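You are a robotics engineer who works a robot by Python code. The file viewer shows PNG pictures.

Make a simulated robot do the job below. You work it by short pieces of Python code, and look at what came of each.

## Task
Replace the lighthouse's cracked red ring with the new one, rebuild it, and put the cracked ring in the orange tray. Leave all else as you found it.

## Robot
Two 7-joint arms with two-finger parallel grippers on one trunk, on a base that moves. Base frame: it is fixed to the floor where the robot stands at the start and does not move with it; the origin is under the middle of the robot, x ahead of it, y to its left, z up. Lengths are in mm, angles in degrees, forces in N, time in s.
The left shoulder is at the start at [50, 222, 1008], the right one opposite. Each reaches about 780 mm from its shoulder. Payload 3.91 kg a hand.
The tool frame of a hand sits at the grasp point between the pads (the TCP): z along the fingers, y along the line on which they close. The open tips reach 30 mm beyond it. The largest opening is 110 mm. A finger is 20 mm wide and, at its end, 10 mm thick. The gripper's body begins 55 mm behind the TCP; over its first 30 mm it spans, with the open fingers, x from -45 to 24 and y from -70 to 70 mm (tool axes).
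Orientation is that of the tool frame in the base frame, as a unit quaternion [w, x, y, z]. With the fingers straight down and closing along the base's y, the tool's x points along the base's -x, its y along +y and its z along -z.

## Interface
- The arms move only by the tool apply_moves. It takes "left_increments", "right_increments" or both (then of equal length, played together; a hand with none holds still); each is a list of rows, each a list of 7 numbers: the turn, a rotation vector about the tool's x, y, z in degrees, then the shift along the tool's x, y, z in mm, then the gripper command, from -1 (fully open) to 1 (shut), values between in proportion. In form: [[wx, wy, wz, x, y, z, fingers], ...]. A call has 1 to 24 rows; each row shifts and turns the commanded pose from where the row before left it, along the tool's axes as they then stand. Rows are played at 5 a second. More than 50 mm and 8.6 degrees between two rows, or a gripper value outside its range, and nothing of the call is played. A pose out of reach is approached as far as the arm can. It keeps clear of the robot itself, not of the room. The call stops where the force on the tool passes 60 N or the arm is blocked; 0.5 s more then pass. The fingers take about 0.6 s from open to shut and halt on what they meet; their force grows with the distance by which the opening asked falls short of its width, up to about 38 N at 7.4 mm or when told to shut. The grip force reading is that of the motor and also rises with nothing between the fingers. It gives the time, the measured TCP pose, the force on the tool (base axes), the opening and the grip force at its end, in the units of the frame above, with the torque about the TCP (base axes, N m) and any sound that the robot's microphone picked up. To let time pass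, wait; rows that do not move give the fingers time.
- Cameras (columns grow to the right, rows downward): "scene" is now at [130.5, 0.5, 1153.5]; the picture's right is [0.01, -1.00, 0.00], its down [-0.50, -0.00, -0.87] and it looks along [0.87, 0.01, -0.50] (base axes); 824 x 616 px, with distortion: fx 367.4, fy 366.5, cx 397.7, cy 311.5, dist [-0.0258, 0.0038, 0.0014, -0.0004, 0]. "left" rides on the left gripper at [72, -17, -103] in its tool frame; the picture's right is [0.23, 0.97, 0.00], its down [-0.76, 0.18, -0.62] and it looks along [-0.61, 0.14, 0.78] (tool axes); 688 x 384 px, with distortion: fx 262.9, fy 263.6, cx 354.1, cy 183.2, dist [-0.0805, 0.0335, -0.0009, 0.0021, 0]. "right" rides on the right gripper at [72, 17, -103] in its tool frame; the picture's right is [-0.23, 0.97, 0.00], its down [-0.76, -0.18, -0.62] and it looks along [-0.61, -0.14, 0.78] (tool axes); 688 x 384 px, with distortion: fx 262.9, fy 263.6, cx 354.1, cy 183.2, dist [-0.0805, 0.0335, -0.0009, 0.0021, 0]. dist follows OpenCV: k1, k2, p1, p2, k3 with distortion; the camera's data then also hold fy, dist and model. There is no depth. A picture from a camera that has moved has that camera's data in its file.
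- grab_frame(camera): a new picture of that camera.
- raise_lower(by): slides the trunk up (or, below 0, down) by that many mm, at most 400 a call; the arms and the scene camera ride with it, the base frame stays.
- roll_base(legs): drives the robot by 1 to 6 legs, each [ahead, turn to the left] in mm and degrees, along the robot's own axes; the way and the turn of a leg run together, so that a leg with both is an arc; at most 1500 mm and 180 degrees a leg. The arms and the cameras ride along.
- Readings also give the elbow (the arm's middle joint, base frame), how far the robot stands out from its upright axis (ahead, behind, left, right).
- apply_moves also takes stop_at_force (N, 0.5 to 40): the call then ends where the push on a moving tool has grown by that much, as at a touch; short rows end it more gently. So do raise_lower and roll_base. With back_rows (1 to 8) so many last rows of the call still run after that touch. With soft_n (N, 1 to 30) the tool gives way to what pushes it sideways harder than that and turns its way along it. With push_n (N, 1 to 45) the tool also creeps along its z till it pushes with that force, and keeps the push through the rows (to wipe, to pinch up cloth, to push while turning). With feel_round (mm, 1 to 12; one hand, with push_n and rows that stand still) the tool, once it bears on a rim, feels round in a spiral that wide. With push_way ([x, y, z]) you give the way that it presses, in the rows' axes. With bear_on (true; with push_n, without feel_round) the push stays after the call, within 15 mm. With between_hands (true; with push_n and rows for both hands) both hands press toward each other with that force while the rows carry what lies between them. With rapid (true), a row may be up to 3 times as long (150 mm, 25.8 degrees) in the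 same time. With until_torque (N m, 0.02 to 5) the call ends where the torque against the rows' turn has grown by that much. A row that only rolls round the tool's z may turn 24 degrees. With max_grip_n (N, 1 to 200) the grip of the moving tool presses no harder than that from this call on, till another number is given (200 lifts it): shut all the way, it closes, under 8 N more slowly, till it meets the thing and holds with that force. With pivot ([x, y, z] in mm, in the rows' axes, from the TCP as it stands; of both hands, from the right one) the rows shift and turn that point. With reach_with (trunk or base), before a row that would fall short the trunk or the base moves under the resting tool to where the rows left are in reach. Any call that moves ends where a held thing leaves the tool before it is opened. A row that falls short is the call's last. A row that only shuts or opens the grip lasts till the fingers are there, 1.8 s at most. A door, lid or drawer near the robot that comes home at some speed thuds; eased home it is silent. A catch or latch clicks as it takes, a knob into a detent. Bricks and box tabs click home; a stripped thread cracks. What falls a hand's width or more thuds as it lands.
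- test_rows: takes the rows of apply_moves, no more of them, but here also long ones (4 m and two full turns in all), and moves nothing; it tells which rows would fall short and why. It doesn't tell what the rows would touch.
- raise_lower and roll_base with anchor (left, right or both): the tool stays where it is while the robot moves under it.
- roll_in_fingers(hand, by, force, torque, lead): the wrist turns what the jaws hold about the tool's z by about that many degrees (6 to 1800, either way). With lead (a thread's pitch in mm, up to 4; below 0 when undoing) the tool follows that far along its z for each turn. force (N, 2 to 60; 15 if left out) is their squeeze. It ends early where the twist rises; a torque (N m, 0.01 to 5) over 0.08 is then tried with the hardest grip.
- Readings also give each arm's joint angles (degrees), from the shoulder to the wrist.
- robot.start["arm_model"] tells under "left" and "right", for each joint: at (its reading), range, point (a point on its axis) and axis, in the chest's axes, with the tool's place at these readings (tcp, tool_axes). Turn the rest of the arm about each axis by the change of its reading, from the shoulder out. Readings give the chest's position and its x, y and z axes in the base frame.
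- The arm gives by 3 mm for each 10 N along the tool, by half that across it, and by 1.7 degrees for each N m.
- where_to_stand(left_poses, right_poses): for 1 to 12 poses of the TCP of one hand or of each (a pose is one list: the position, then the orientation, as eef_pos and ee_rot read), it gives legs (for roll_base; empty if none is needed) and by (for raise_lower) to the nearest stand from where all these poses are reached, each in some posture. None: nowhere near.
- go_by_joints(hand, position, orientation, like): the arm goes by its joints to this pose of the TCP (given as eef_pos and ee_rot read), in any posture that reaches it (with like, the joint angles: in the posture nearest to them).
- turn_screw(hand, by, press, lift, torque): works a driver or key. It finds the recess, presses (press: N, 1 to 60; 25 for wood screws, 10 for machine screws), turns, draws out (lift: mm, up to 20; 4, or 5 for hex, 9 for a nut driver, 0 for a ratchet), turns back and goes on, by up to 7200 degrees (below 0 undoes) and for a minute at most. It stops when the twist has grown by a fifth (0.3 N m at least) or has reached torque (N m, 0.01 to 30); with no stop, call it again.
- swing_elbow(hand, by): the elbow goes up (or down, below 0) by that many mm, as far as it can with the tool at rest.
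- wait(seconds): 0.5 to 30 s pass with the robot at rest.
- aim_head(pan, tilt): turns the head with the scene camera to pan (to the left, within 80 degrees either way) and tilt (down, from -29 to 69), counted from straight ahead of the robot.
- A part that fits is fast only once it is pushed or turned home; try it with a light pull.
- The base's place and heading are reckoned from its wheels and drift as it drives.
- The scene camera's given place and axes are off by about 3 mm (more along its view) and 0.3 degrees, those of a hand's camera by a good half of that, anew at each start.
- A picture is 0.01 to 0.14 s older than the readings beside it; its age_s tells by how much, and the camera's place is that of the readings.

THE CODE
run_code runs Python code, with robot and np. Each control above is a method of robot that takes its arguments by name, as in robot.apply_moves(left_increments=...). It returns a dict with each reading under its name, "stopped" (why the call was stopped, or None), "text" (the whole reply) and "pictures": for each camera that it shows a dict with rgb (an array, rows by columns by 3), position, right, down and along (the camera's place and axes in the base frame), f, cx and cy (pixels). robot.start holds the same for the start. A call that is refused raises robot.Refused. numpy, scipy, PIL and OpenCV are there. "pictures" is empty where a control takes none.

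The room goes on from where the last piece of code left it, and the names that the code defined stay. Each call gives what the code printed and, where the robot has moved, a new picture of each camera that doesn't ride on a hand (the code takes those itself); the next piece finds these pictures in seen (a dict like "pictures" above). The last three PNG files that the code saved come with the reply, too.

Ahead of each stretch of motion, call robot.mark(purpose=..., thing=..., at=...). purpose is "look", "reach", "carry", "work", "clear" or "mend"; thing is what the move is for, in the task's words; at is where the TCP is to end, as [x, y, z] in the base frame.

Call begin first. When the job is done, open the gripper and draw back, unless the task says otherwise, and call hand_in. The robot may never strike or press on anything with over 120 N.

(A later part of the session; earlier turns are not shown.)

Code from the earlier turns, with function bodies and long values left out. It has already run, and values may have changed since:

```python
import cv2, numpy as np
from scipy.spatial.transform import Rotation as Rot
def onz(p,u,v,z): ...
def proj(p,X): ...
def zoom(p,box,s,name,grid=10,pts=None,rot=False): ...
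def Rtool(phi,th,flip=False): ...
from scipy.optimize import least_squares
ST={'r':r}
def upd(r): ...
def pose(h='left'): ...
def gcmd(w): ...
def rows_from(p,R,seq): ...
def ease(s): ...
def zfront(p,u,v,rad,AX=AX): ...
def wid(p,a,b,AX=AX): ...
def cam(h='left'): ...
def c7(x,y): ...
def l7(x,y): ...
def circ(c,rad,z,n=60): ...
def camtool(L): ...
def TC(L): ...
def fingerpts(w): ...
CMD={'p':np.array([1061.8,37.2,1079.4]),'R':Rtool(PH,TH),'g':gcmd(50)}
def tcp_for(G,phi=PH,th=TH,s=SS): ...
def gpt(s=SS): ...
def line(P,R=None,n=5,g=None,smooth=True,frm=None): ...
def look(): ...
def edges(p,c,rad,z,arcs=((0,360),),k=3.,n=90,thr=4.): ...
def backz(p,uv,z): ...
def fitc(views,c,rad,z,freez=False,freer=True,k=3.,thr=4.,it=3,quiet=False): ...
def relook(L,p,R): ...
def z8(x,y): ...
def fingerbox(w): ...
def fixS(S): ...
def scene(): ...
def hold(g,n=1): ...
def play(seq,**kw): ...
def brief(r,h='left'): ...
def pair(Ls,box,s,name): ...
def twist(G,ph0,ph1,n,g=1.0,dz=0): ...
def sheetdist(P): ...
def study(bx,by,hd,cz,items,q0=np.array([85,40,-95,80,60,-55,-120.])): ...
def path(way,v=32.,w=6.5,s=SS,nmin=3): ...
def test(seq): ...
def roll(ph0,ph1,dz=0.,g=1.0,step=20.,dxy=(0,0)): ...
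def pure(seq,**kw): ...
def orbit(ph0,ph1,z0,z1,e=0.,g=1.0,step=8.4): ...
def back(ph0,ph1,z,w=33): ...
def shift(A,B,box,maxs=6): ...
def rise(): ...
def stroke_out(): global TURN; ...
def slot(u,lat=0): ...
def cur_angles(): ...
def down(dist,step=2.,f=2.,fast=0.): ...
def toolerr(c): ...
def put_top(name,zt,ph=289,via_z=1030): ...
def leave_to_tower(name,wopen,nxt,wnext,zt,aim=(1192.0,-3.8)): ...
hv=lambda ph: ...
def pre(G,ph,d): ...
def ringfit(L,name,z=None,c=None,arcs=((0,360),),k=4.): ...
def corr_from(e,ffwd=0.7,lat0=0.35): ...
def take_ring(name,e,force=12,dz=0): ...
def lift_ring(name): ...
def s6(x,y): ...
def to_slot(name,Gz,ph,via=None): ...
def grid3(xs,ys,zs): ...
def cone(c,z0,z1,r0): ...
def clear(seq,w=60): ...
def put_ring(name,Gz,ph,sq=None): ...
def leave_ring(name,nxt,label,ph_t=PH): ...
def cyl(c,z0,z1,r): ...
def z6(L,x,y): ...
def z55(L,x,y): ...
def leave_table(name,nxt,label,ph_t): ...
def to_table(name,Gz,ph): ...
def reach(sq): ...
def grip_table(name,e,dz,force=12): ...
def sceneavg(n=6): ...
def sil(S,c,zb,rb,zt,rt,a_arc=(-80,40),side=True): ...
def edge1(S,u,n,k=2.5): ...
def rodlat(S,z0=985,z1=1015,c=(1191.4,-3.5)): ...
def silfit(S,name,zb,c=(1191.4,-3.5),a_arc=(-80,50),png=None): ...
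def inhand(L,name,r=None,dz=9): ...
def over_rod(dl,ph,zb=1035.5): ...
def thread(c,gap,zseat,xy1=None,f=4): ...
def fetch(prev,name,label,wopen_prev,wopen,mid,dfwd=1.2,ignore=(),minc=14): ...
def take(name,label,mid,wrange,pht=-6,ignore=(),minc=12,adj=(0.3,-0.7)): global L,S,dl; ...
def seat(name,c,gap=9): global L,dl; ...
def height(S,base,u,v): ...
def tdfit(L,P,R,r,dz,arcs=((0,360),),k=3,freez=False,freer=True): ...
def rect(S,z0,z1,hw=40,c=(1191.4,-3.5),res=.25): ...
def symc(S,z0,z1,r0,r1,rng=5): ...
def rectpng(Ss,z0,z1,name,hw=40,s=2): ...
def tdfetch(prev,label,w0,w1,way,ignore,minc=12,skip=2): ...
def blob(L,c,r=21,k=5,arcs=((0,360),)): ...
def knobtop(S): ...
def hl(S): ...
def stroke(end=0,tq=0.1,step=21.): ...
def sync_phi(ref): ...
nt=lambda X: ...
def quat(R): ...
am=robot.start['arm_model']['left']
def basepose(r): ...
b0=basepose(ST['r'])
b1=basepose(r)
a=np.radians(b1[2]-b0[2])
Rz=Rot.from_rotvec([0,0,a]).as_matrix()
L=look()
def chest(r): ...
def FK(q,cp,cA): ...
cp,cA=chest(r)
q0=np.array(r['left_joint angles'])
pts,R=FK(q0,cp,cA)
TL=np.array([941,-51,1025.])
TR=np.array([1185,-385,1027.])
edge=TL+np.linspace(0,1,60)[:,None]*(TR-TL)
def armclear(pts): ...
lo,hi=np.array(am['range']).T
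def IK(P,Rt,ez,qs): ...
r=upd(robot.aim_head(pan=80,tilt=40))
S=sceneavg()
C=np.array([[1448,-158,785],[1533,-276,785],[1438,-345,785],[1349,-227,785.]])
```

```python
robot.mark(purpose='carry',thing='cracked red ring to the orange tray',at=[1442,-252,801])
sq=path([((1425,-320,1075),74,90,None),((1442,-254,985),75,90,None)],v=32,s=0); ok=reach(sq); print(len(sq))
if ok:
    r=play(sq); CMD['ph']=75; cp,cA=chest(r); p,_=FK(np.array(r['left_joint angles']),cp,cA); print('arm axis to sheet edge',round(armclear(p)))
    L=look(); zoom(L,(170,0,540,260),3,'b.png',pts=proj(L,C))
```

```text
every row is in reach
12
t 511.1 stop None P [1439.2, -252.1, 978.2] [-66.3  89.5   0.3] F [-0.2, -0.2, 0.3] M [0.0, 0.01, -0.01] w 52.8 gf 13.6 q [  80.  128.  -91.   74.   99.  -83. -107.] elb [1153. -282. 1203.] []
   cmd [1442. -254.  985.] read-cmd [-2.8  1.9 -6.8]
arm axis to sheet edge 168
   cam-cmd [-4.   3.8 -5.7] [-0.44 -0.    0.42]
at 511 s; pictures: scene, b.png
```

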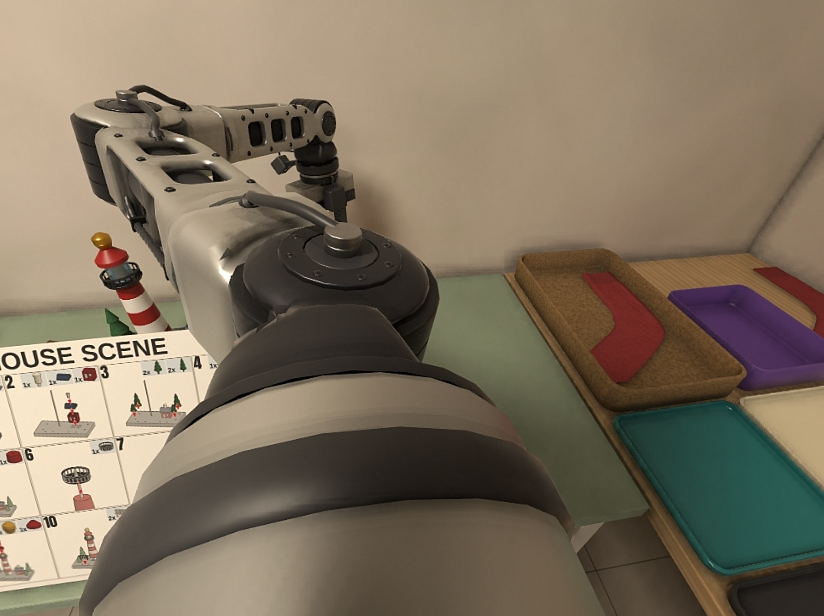

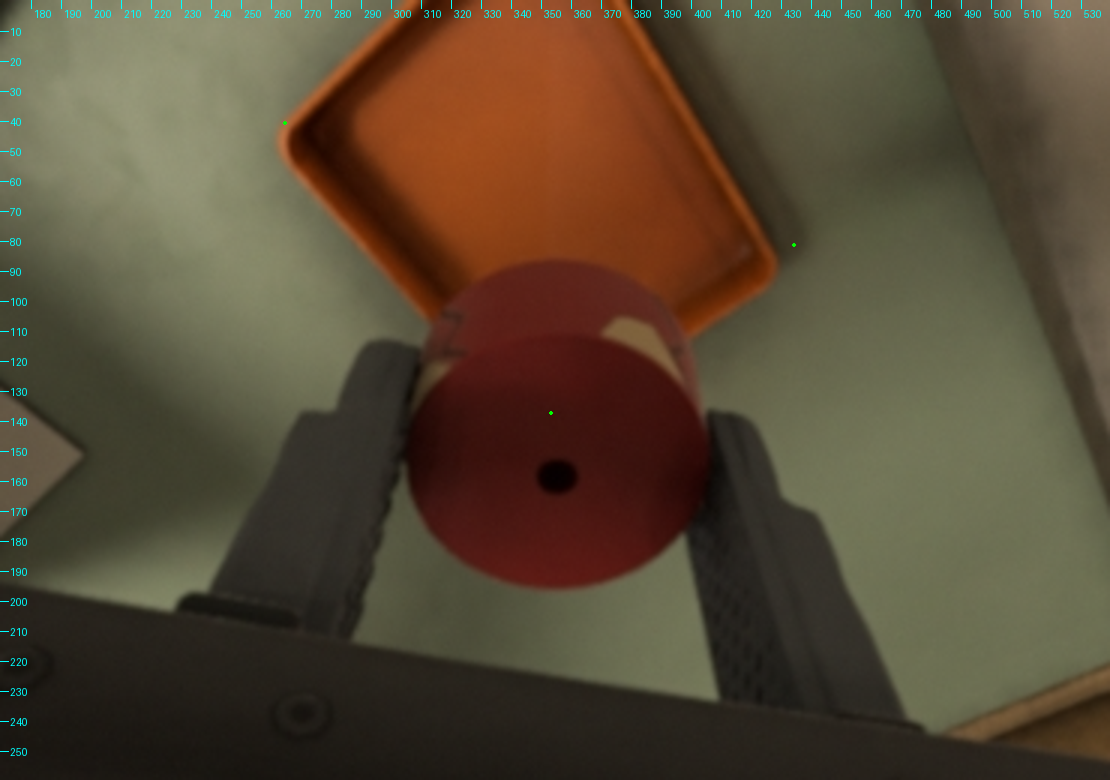

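```python
c=(onz(L,261.5,46,791)+onz(L,429.5,89,791))/2; print(c.round(1))
r=upd(robot.swing_elbow(hand='left',by=55)); brief(r)
sq=line(np.r_[c[:2],862],n=6); ok=reach(sq)
if ok:
    r=play(sq); cp,cA=chest(r); p,_=FK(np.array(r['left_joint angles']),cp,cA); print('arm axis to sheet edge',round(armclear(p)))
    L=look(); zoom(L,(150,0,560,260),2.8,'b.png')
```

```text
[1436.8 -257.   791. ]
t 512.2 stop None P [1439.2, -252.5, 979.4] [-66.3  89.5   0.3] F [-0.5, 0.4, -0.4] M [0.0, 0.02, -0.03] w 52.8 gf 13.4 q [  60.  128.  -92.   74.  116.  -71. -111.] elb [1169. -299. 1253.] []
   every row is in reach
t 513.7 stop None P [1434.1, -257.0, 857.5] [-66.2  89.5   0.3] F [-1.1, 0.4, -0.4] M [-0.01, -0.02, -0.01] w 52.8 gf 13.7 q [  71.  119. -115.   71.  117.  -55. -111.] elb [1195. -303. 1202.] []
   cmd [1436.8 -257.   862. ] read-cmd [-2.7  0.  -4.5]
arm axis to sheet edge 169
   cam-cmd [-3.6  1.7 -4. ] [-0.42 -0.16  0.47]
at 514 s; pictures: scene, b.png
```

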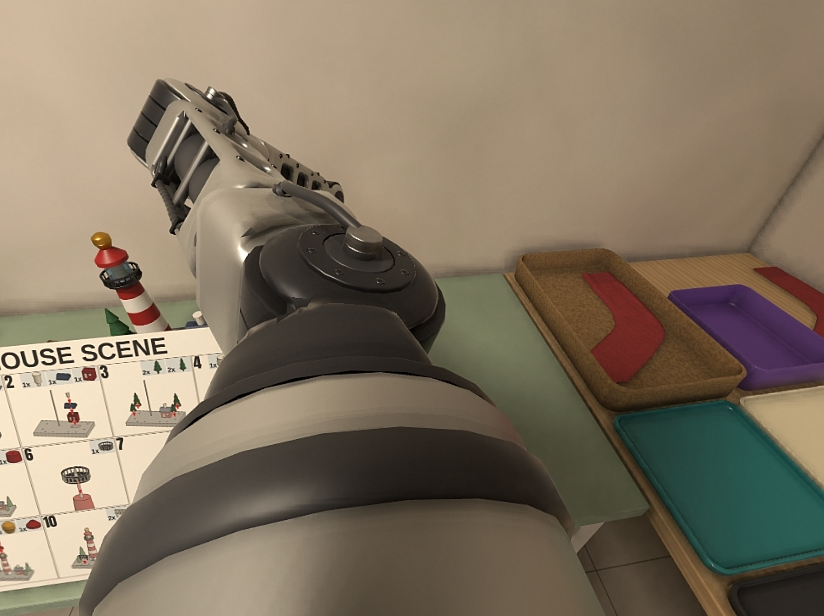

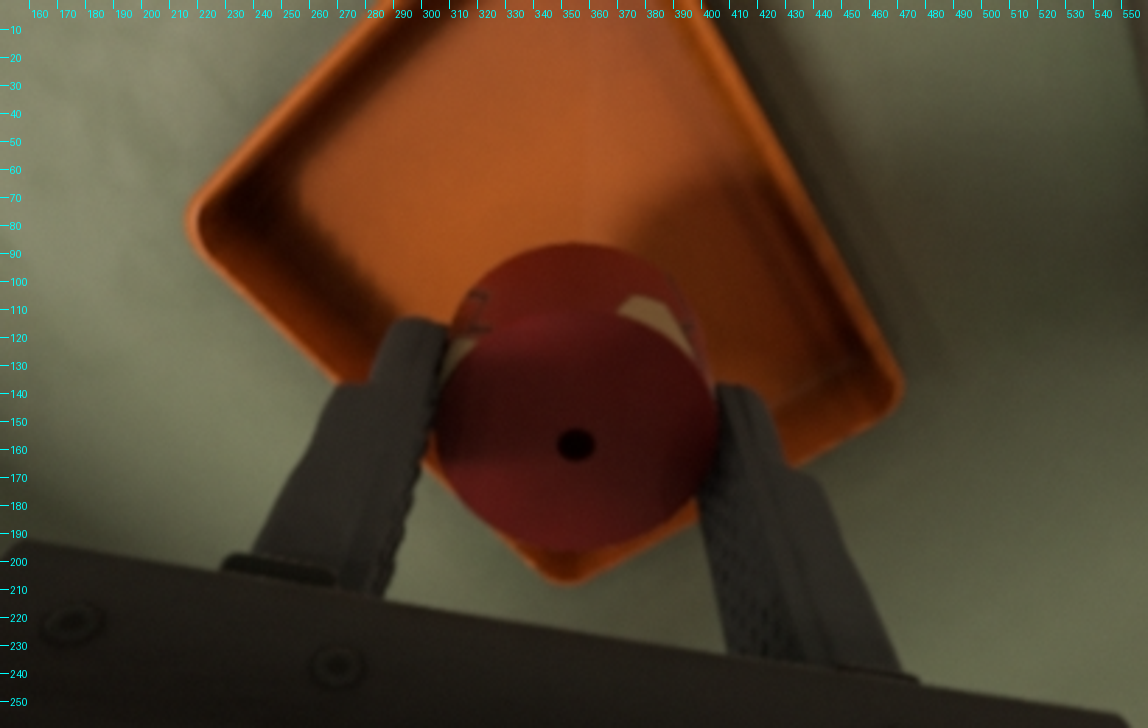

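```python
c=(onz(L,212.5,78,789)+onz(L,472.5,139,789))/2; print(c.round(1))
P1=np.r_[c[:2],815.]
r=play(line(P1,n=4))
cp,cA=chest(r); p,_=FK(np.array(r['left_joint angles']),cp,cA); print('arm axis to sheet edge',round(armclear(p)))
r=down(18,step=2,f=3)
L=look(); zoom(L,(130,0,580,280),2.5,'b.png')
```

```text
[1435.1 -257.   789. ]
t 514.9 stop None P [1433.4, -255.4, 810.1] [-70.6  89.6   0.2] F [-1.1, 0.2, -1.7] M [0.01, 0.02, 0.02] w 52.8 gf 13.5 q [  79.  114. -128.   66.  120.  -49. -114.] elb [1211. -310. 1180.] []
   cmd [1435.1 -257.   815. ] read-cmd [-1.7  1.6 -4.9]
arm axis to sheet edge 151
t 516.7 stop stopped in row 7 (left hand): the force on the tool changed by as much as was asked; the commanded pose now lies on the row's line, as far along as the tool got P [1431.8, -257.5, 802.1] [-66.2  89.5   0.3] F [-0.8, -0.9, 0.6] M [-0.03, 0.0, 0.01] w 52.8 gf 13.8 q [  80.  113. -131.   65.  121.  -48. -114.] elb [1217. -310. 1177.] []
   STOPPED cmd [1435.1 -257.   802.2]
   cam-cmd [-3.5  0.1  0.1] [-0.5  -0.08  0.48]
at 517 s; pictures: scene, b.png
```

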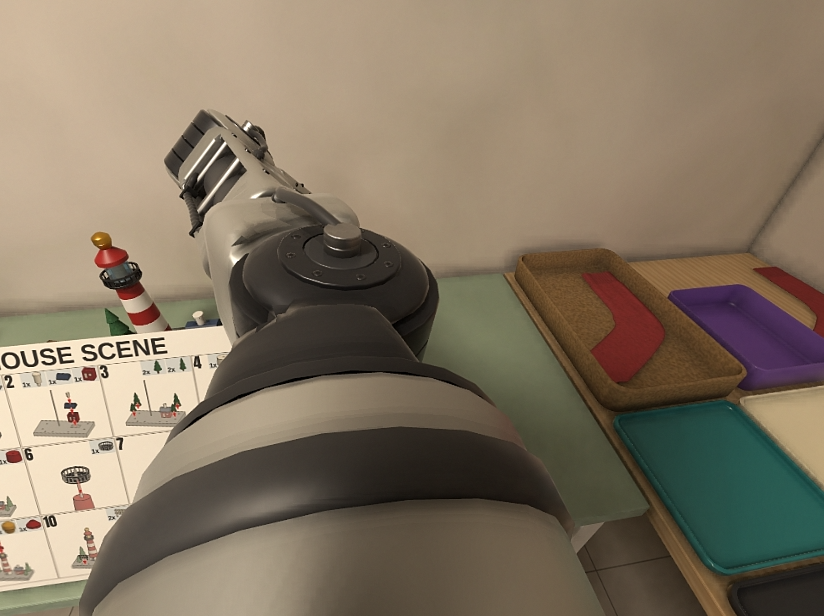

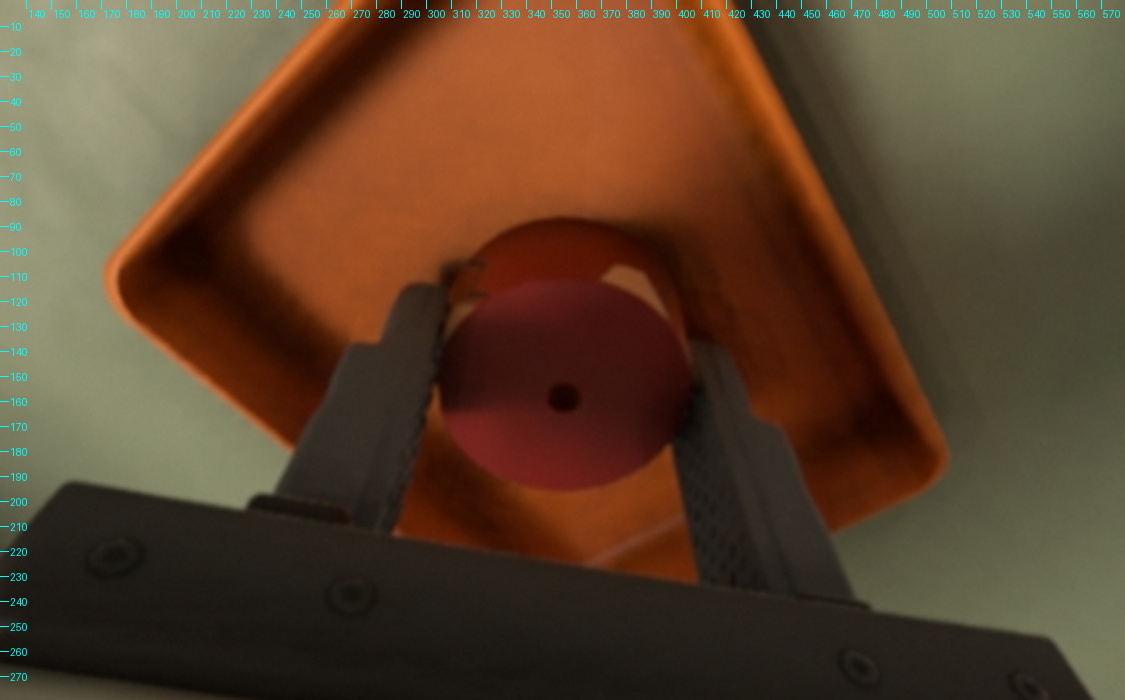

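```python
P=CMD['p'].copy(); Pe=np.array([1405,-300,1010.])
robot.mark(purpose='clear',thing='cracked red ring in the orange tray',at=[float(a) for a in Pe])
g=gcmd(70); g_old=CMD['g']; CMD['g']=g
sq=path([(P+[0,0,50],75,90,g),(Pe,75,90,-1.0)],v=32,s=0); CMD['g']=g_old
if reach(sq):
    r=play(hold(g,2)+sq); cp,cA=chest(r); p,_=FK(np.array(r['left_joint angles']),cp,cA); print('arm axis to sheet edge',round(armclear(p)))
    L=look(); zoom(L,(0,0,688,384),2,'b.png',grid=0); S=sceneavg(); zoom(S,(40,210,260,380),5,'a.png',grid=0)
```

```text
every row is in reach
t 519.7 stop None P [1400.5, -299.5, 1009.8] [-63.6  89.4   0.4] F [0.2, 0.1, -0.5] M [0.0, -0.01, 0.03] w 109.7 gf 0.0 q [  58.  138.  -86.   93.  114.  -71. -100.] elb [1123. -294. 1282.] []
   cmd [1405. -300. 1010.] read-cmd [-4.5  0.5 -0.2]
arm axis to sheet edge 226
   cam-cmd [-4.1  1.8  0.4] [-0.45 -0.16  0.53]
at 520 s; pictures: scene, b.png, a.png
```

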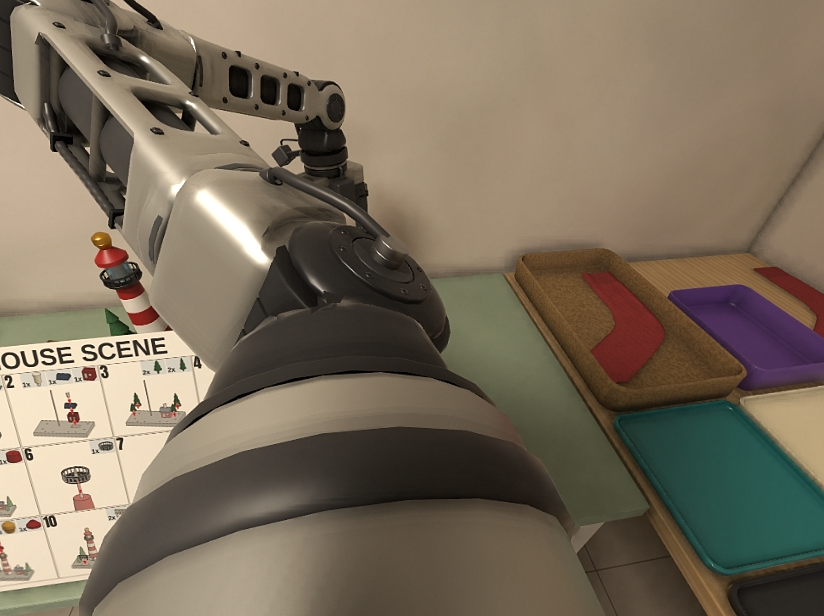

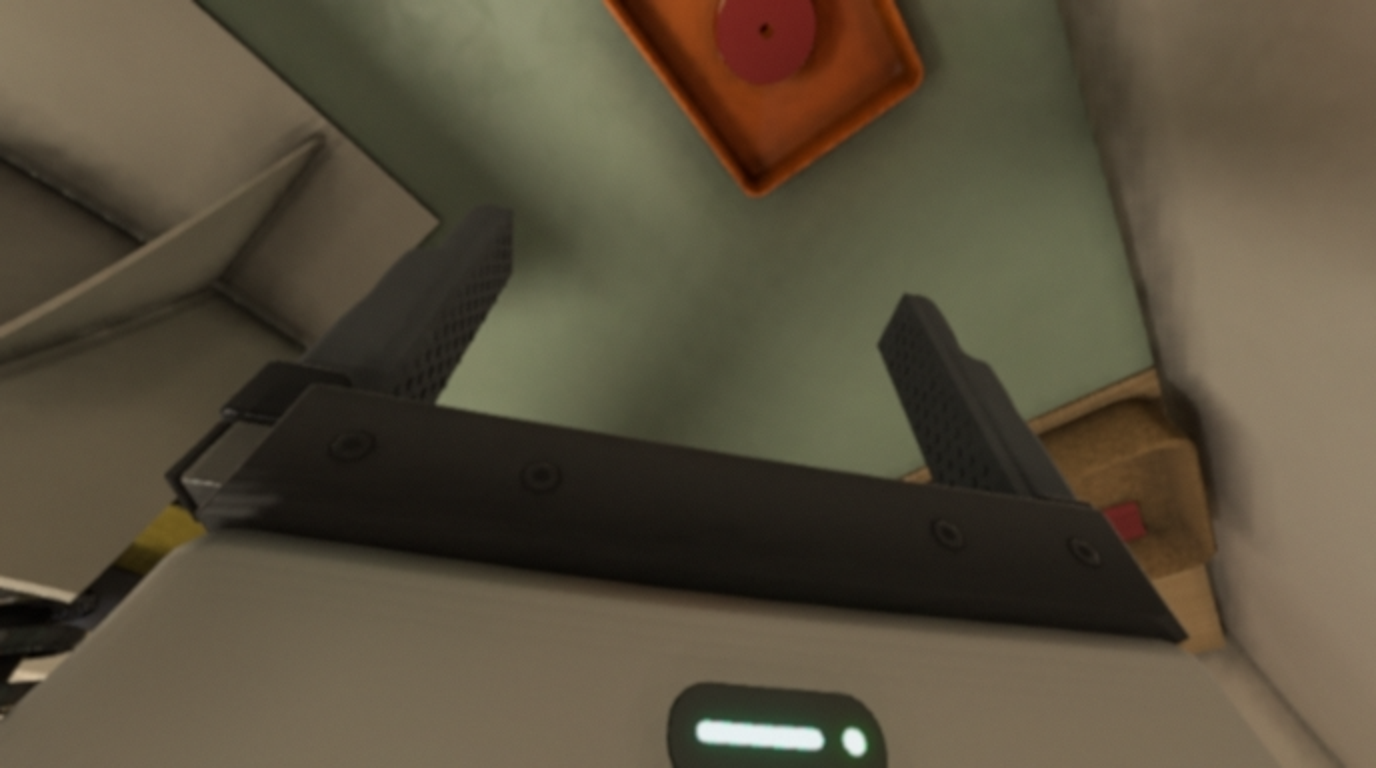

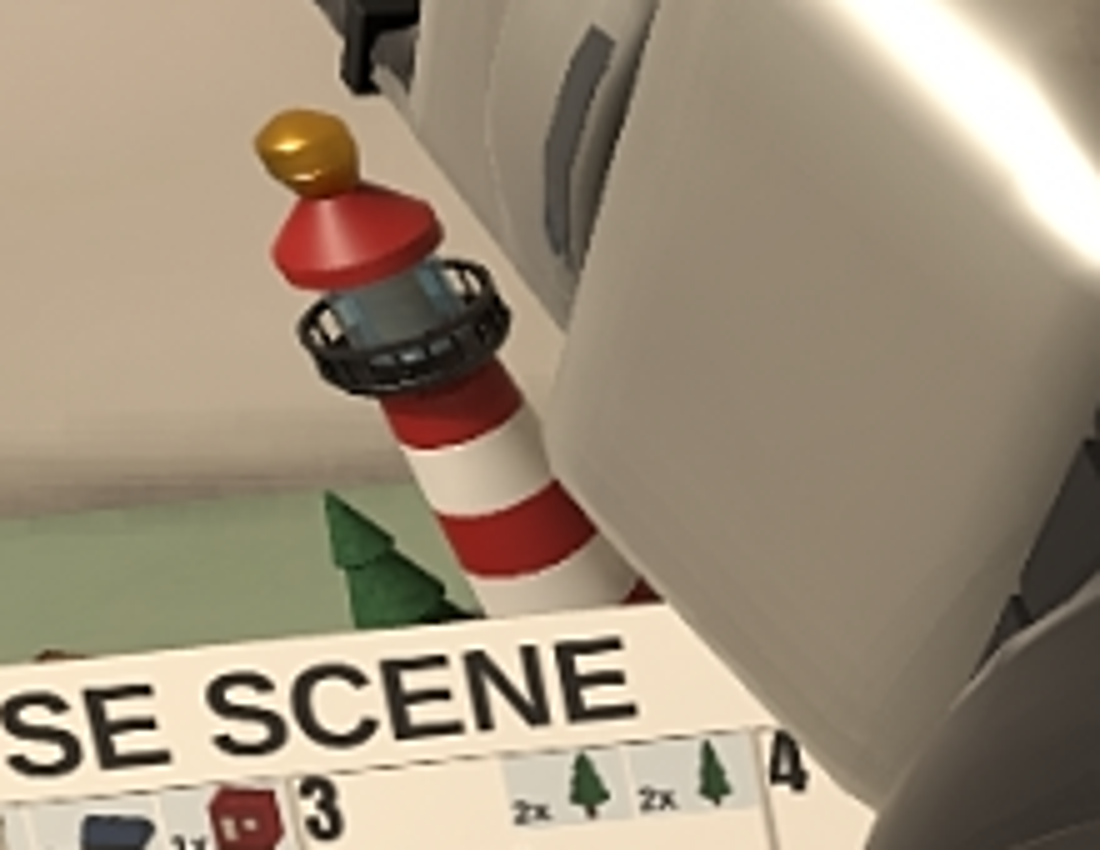

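Request:
hand_in()

```text
Handed in.
```

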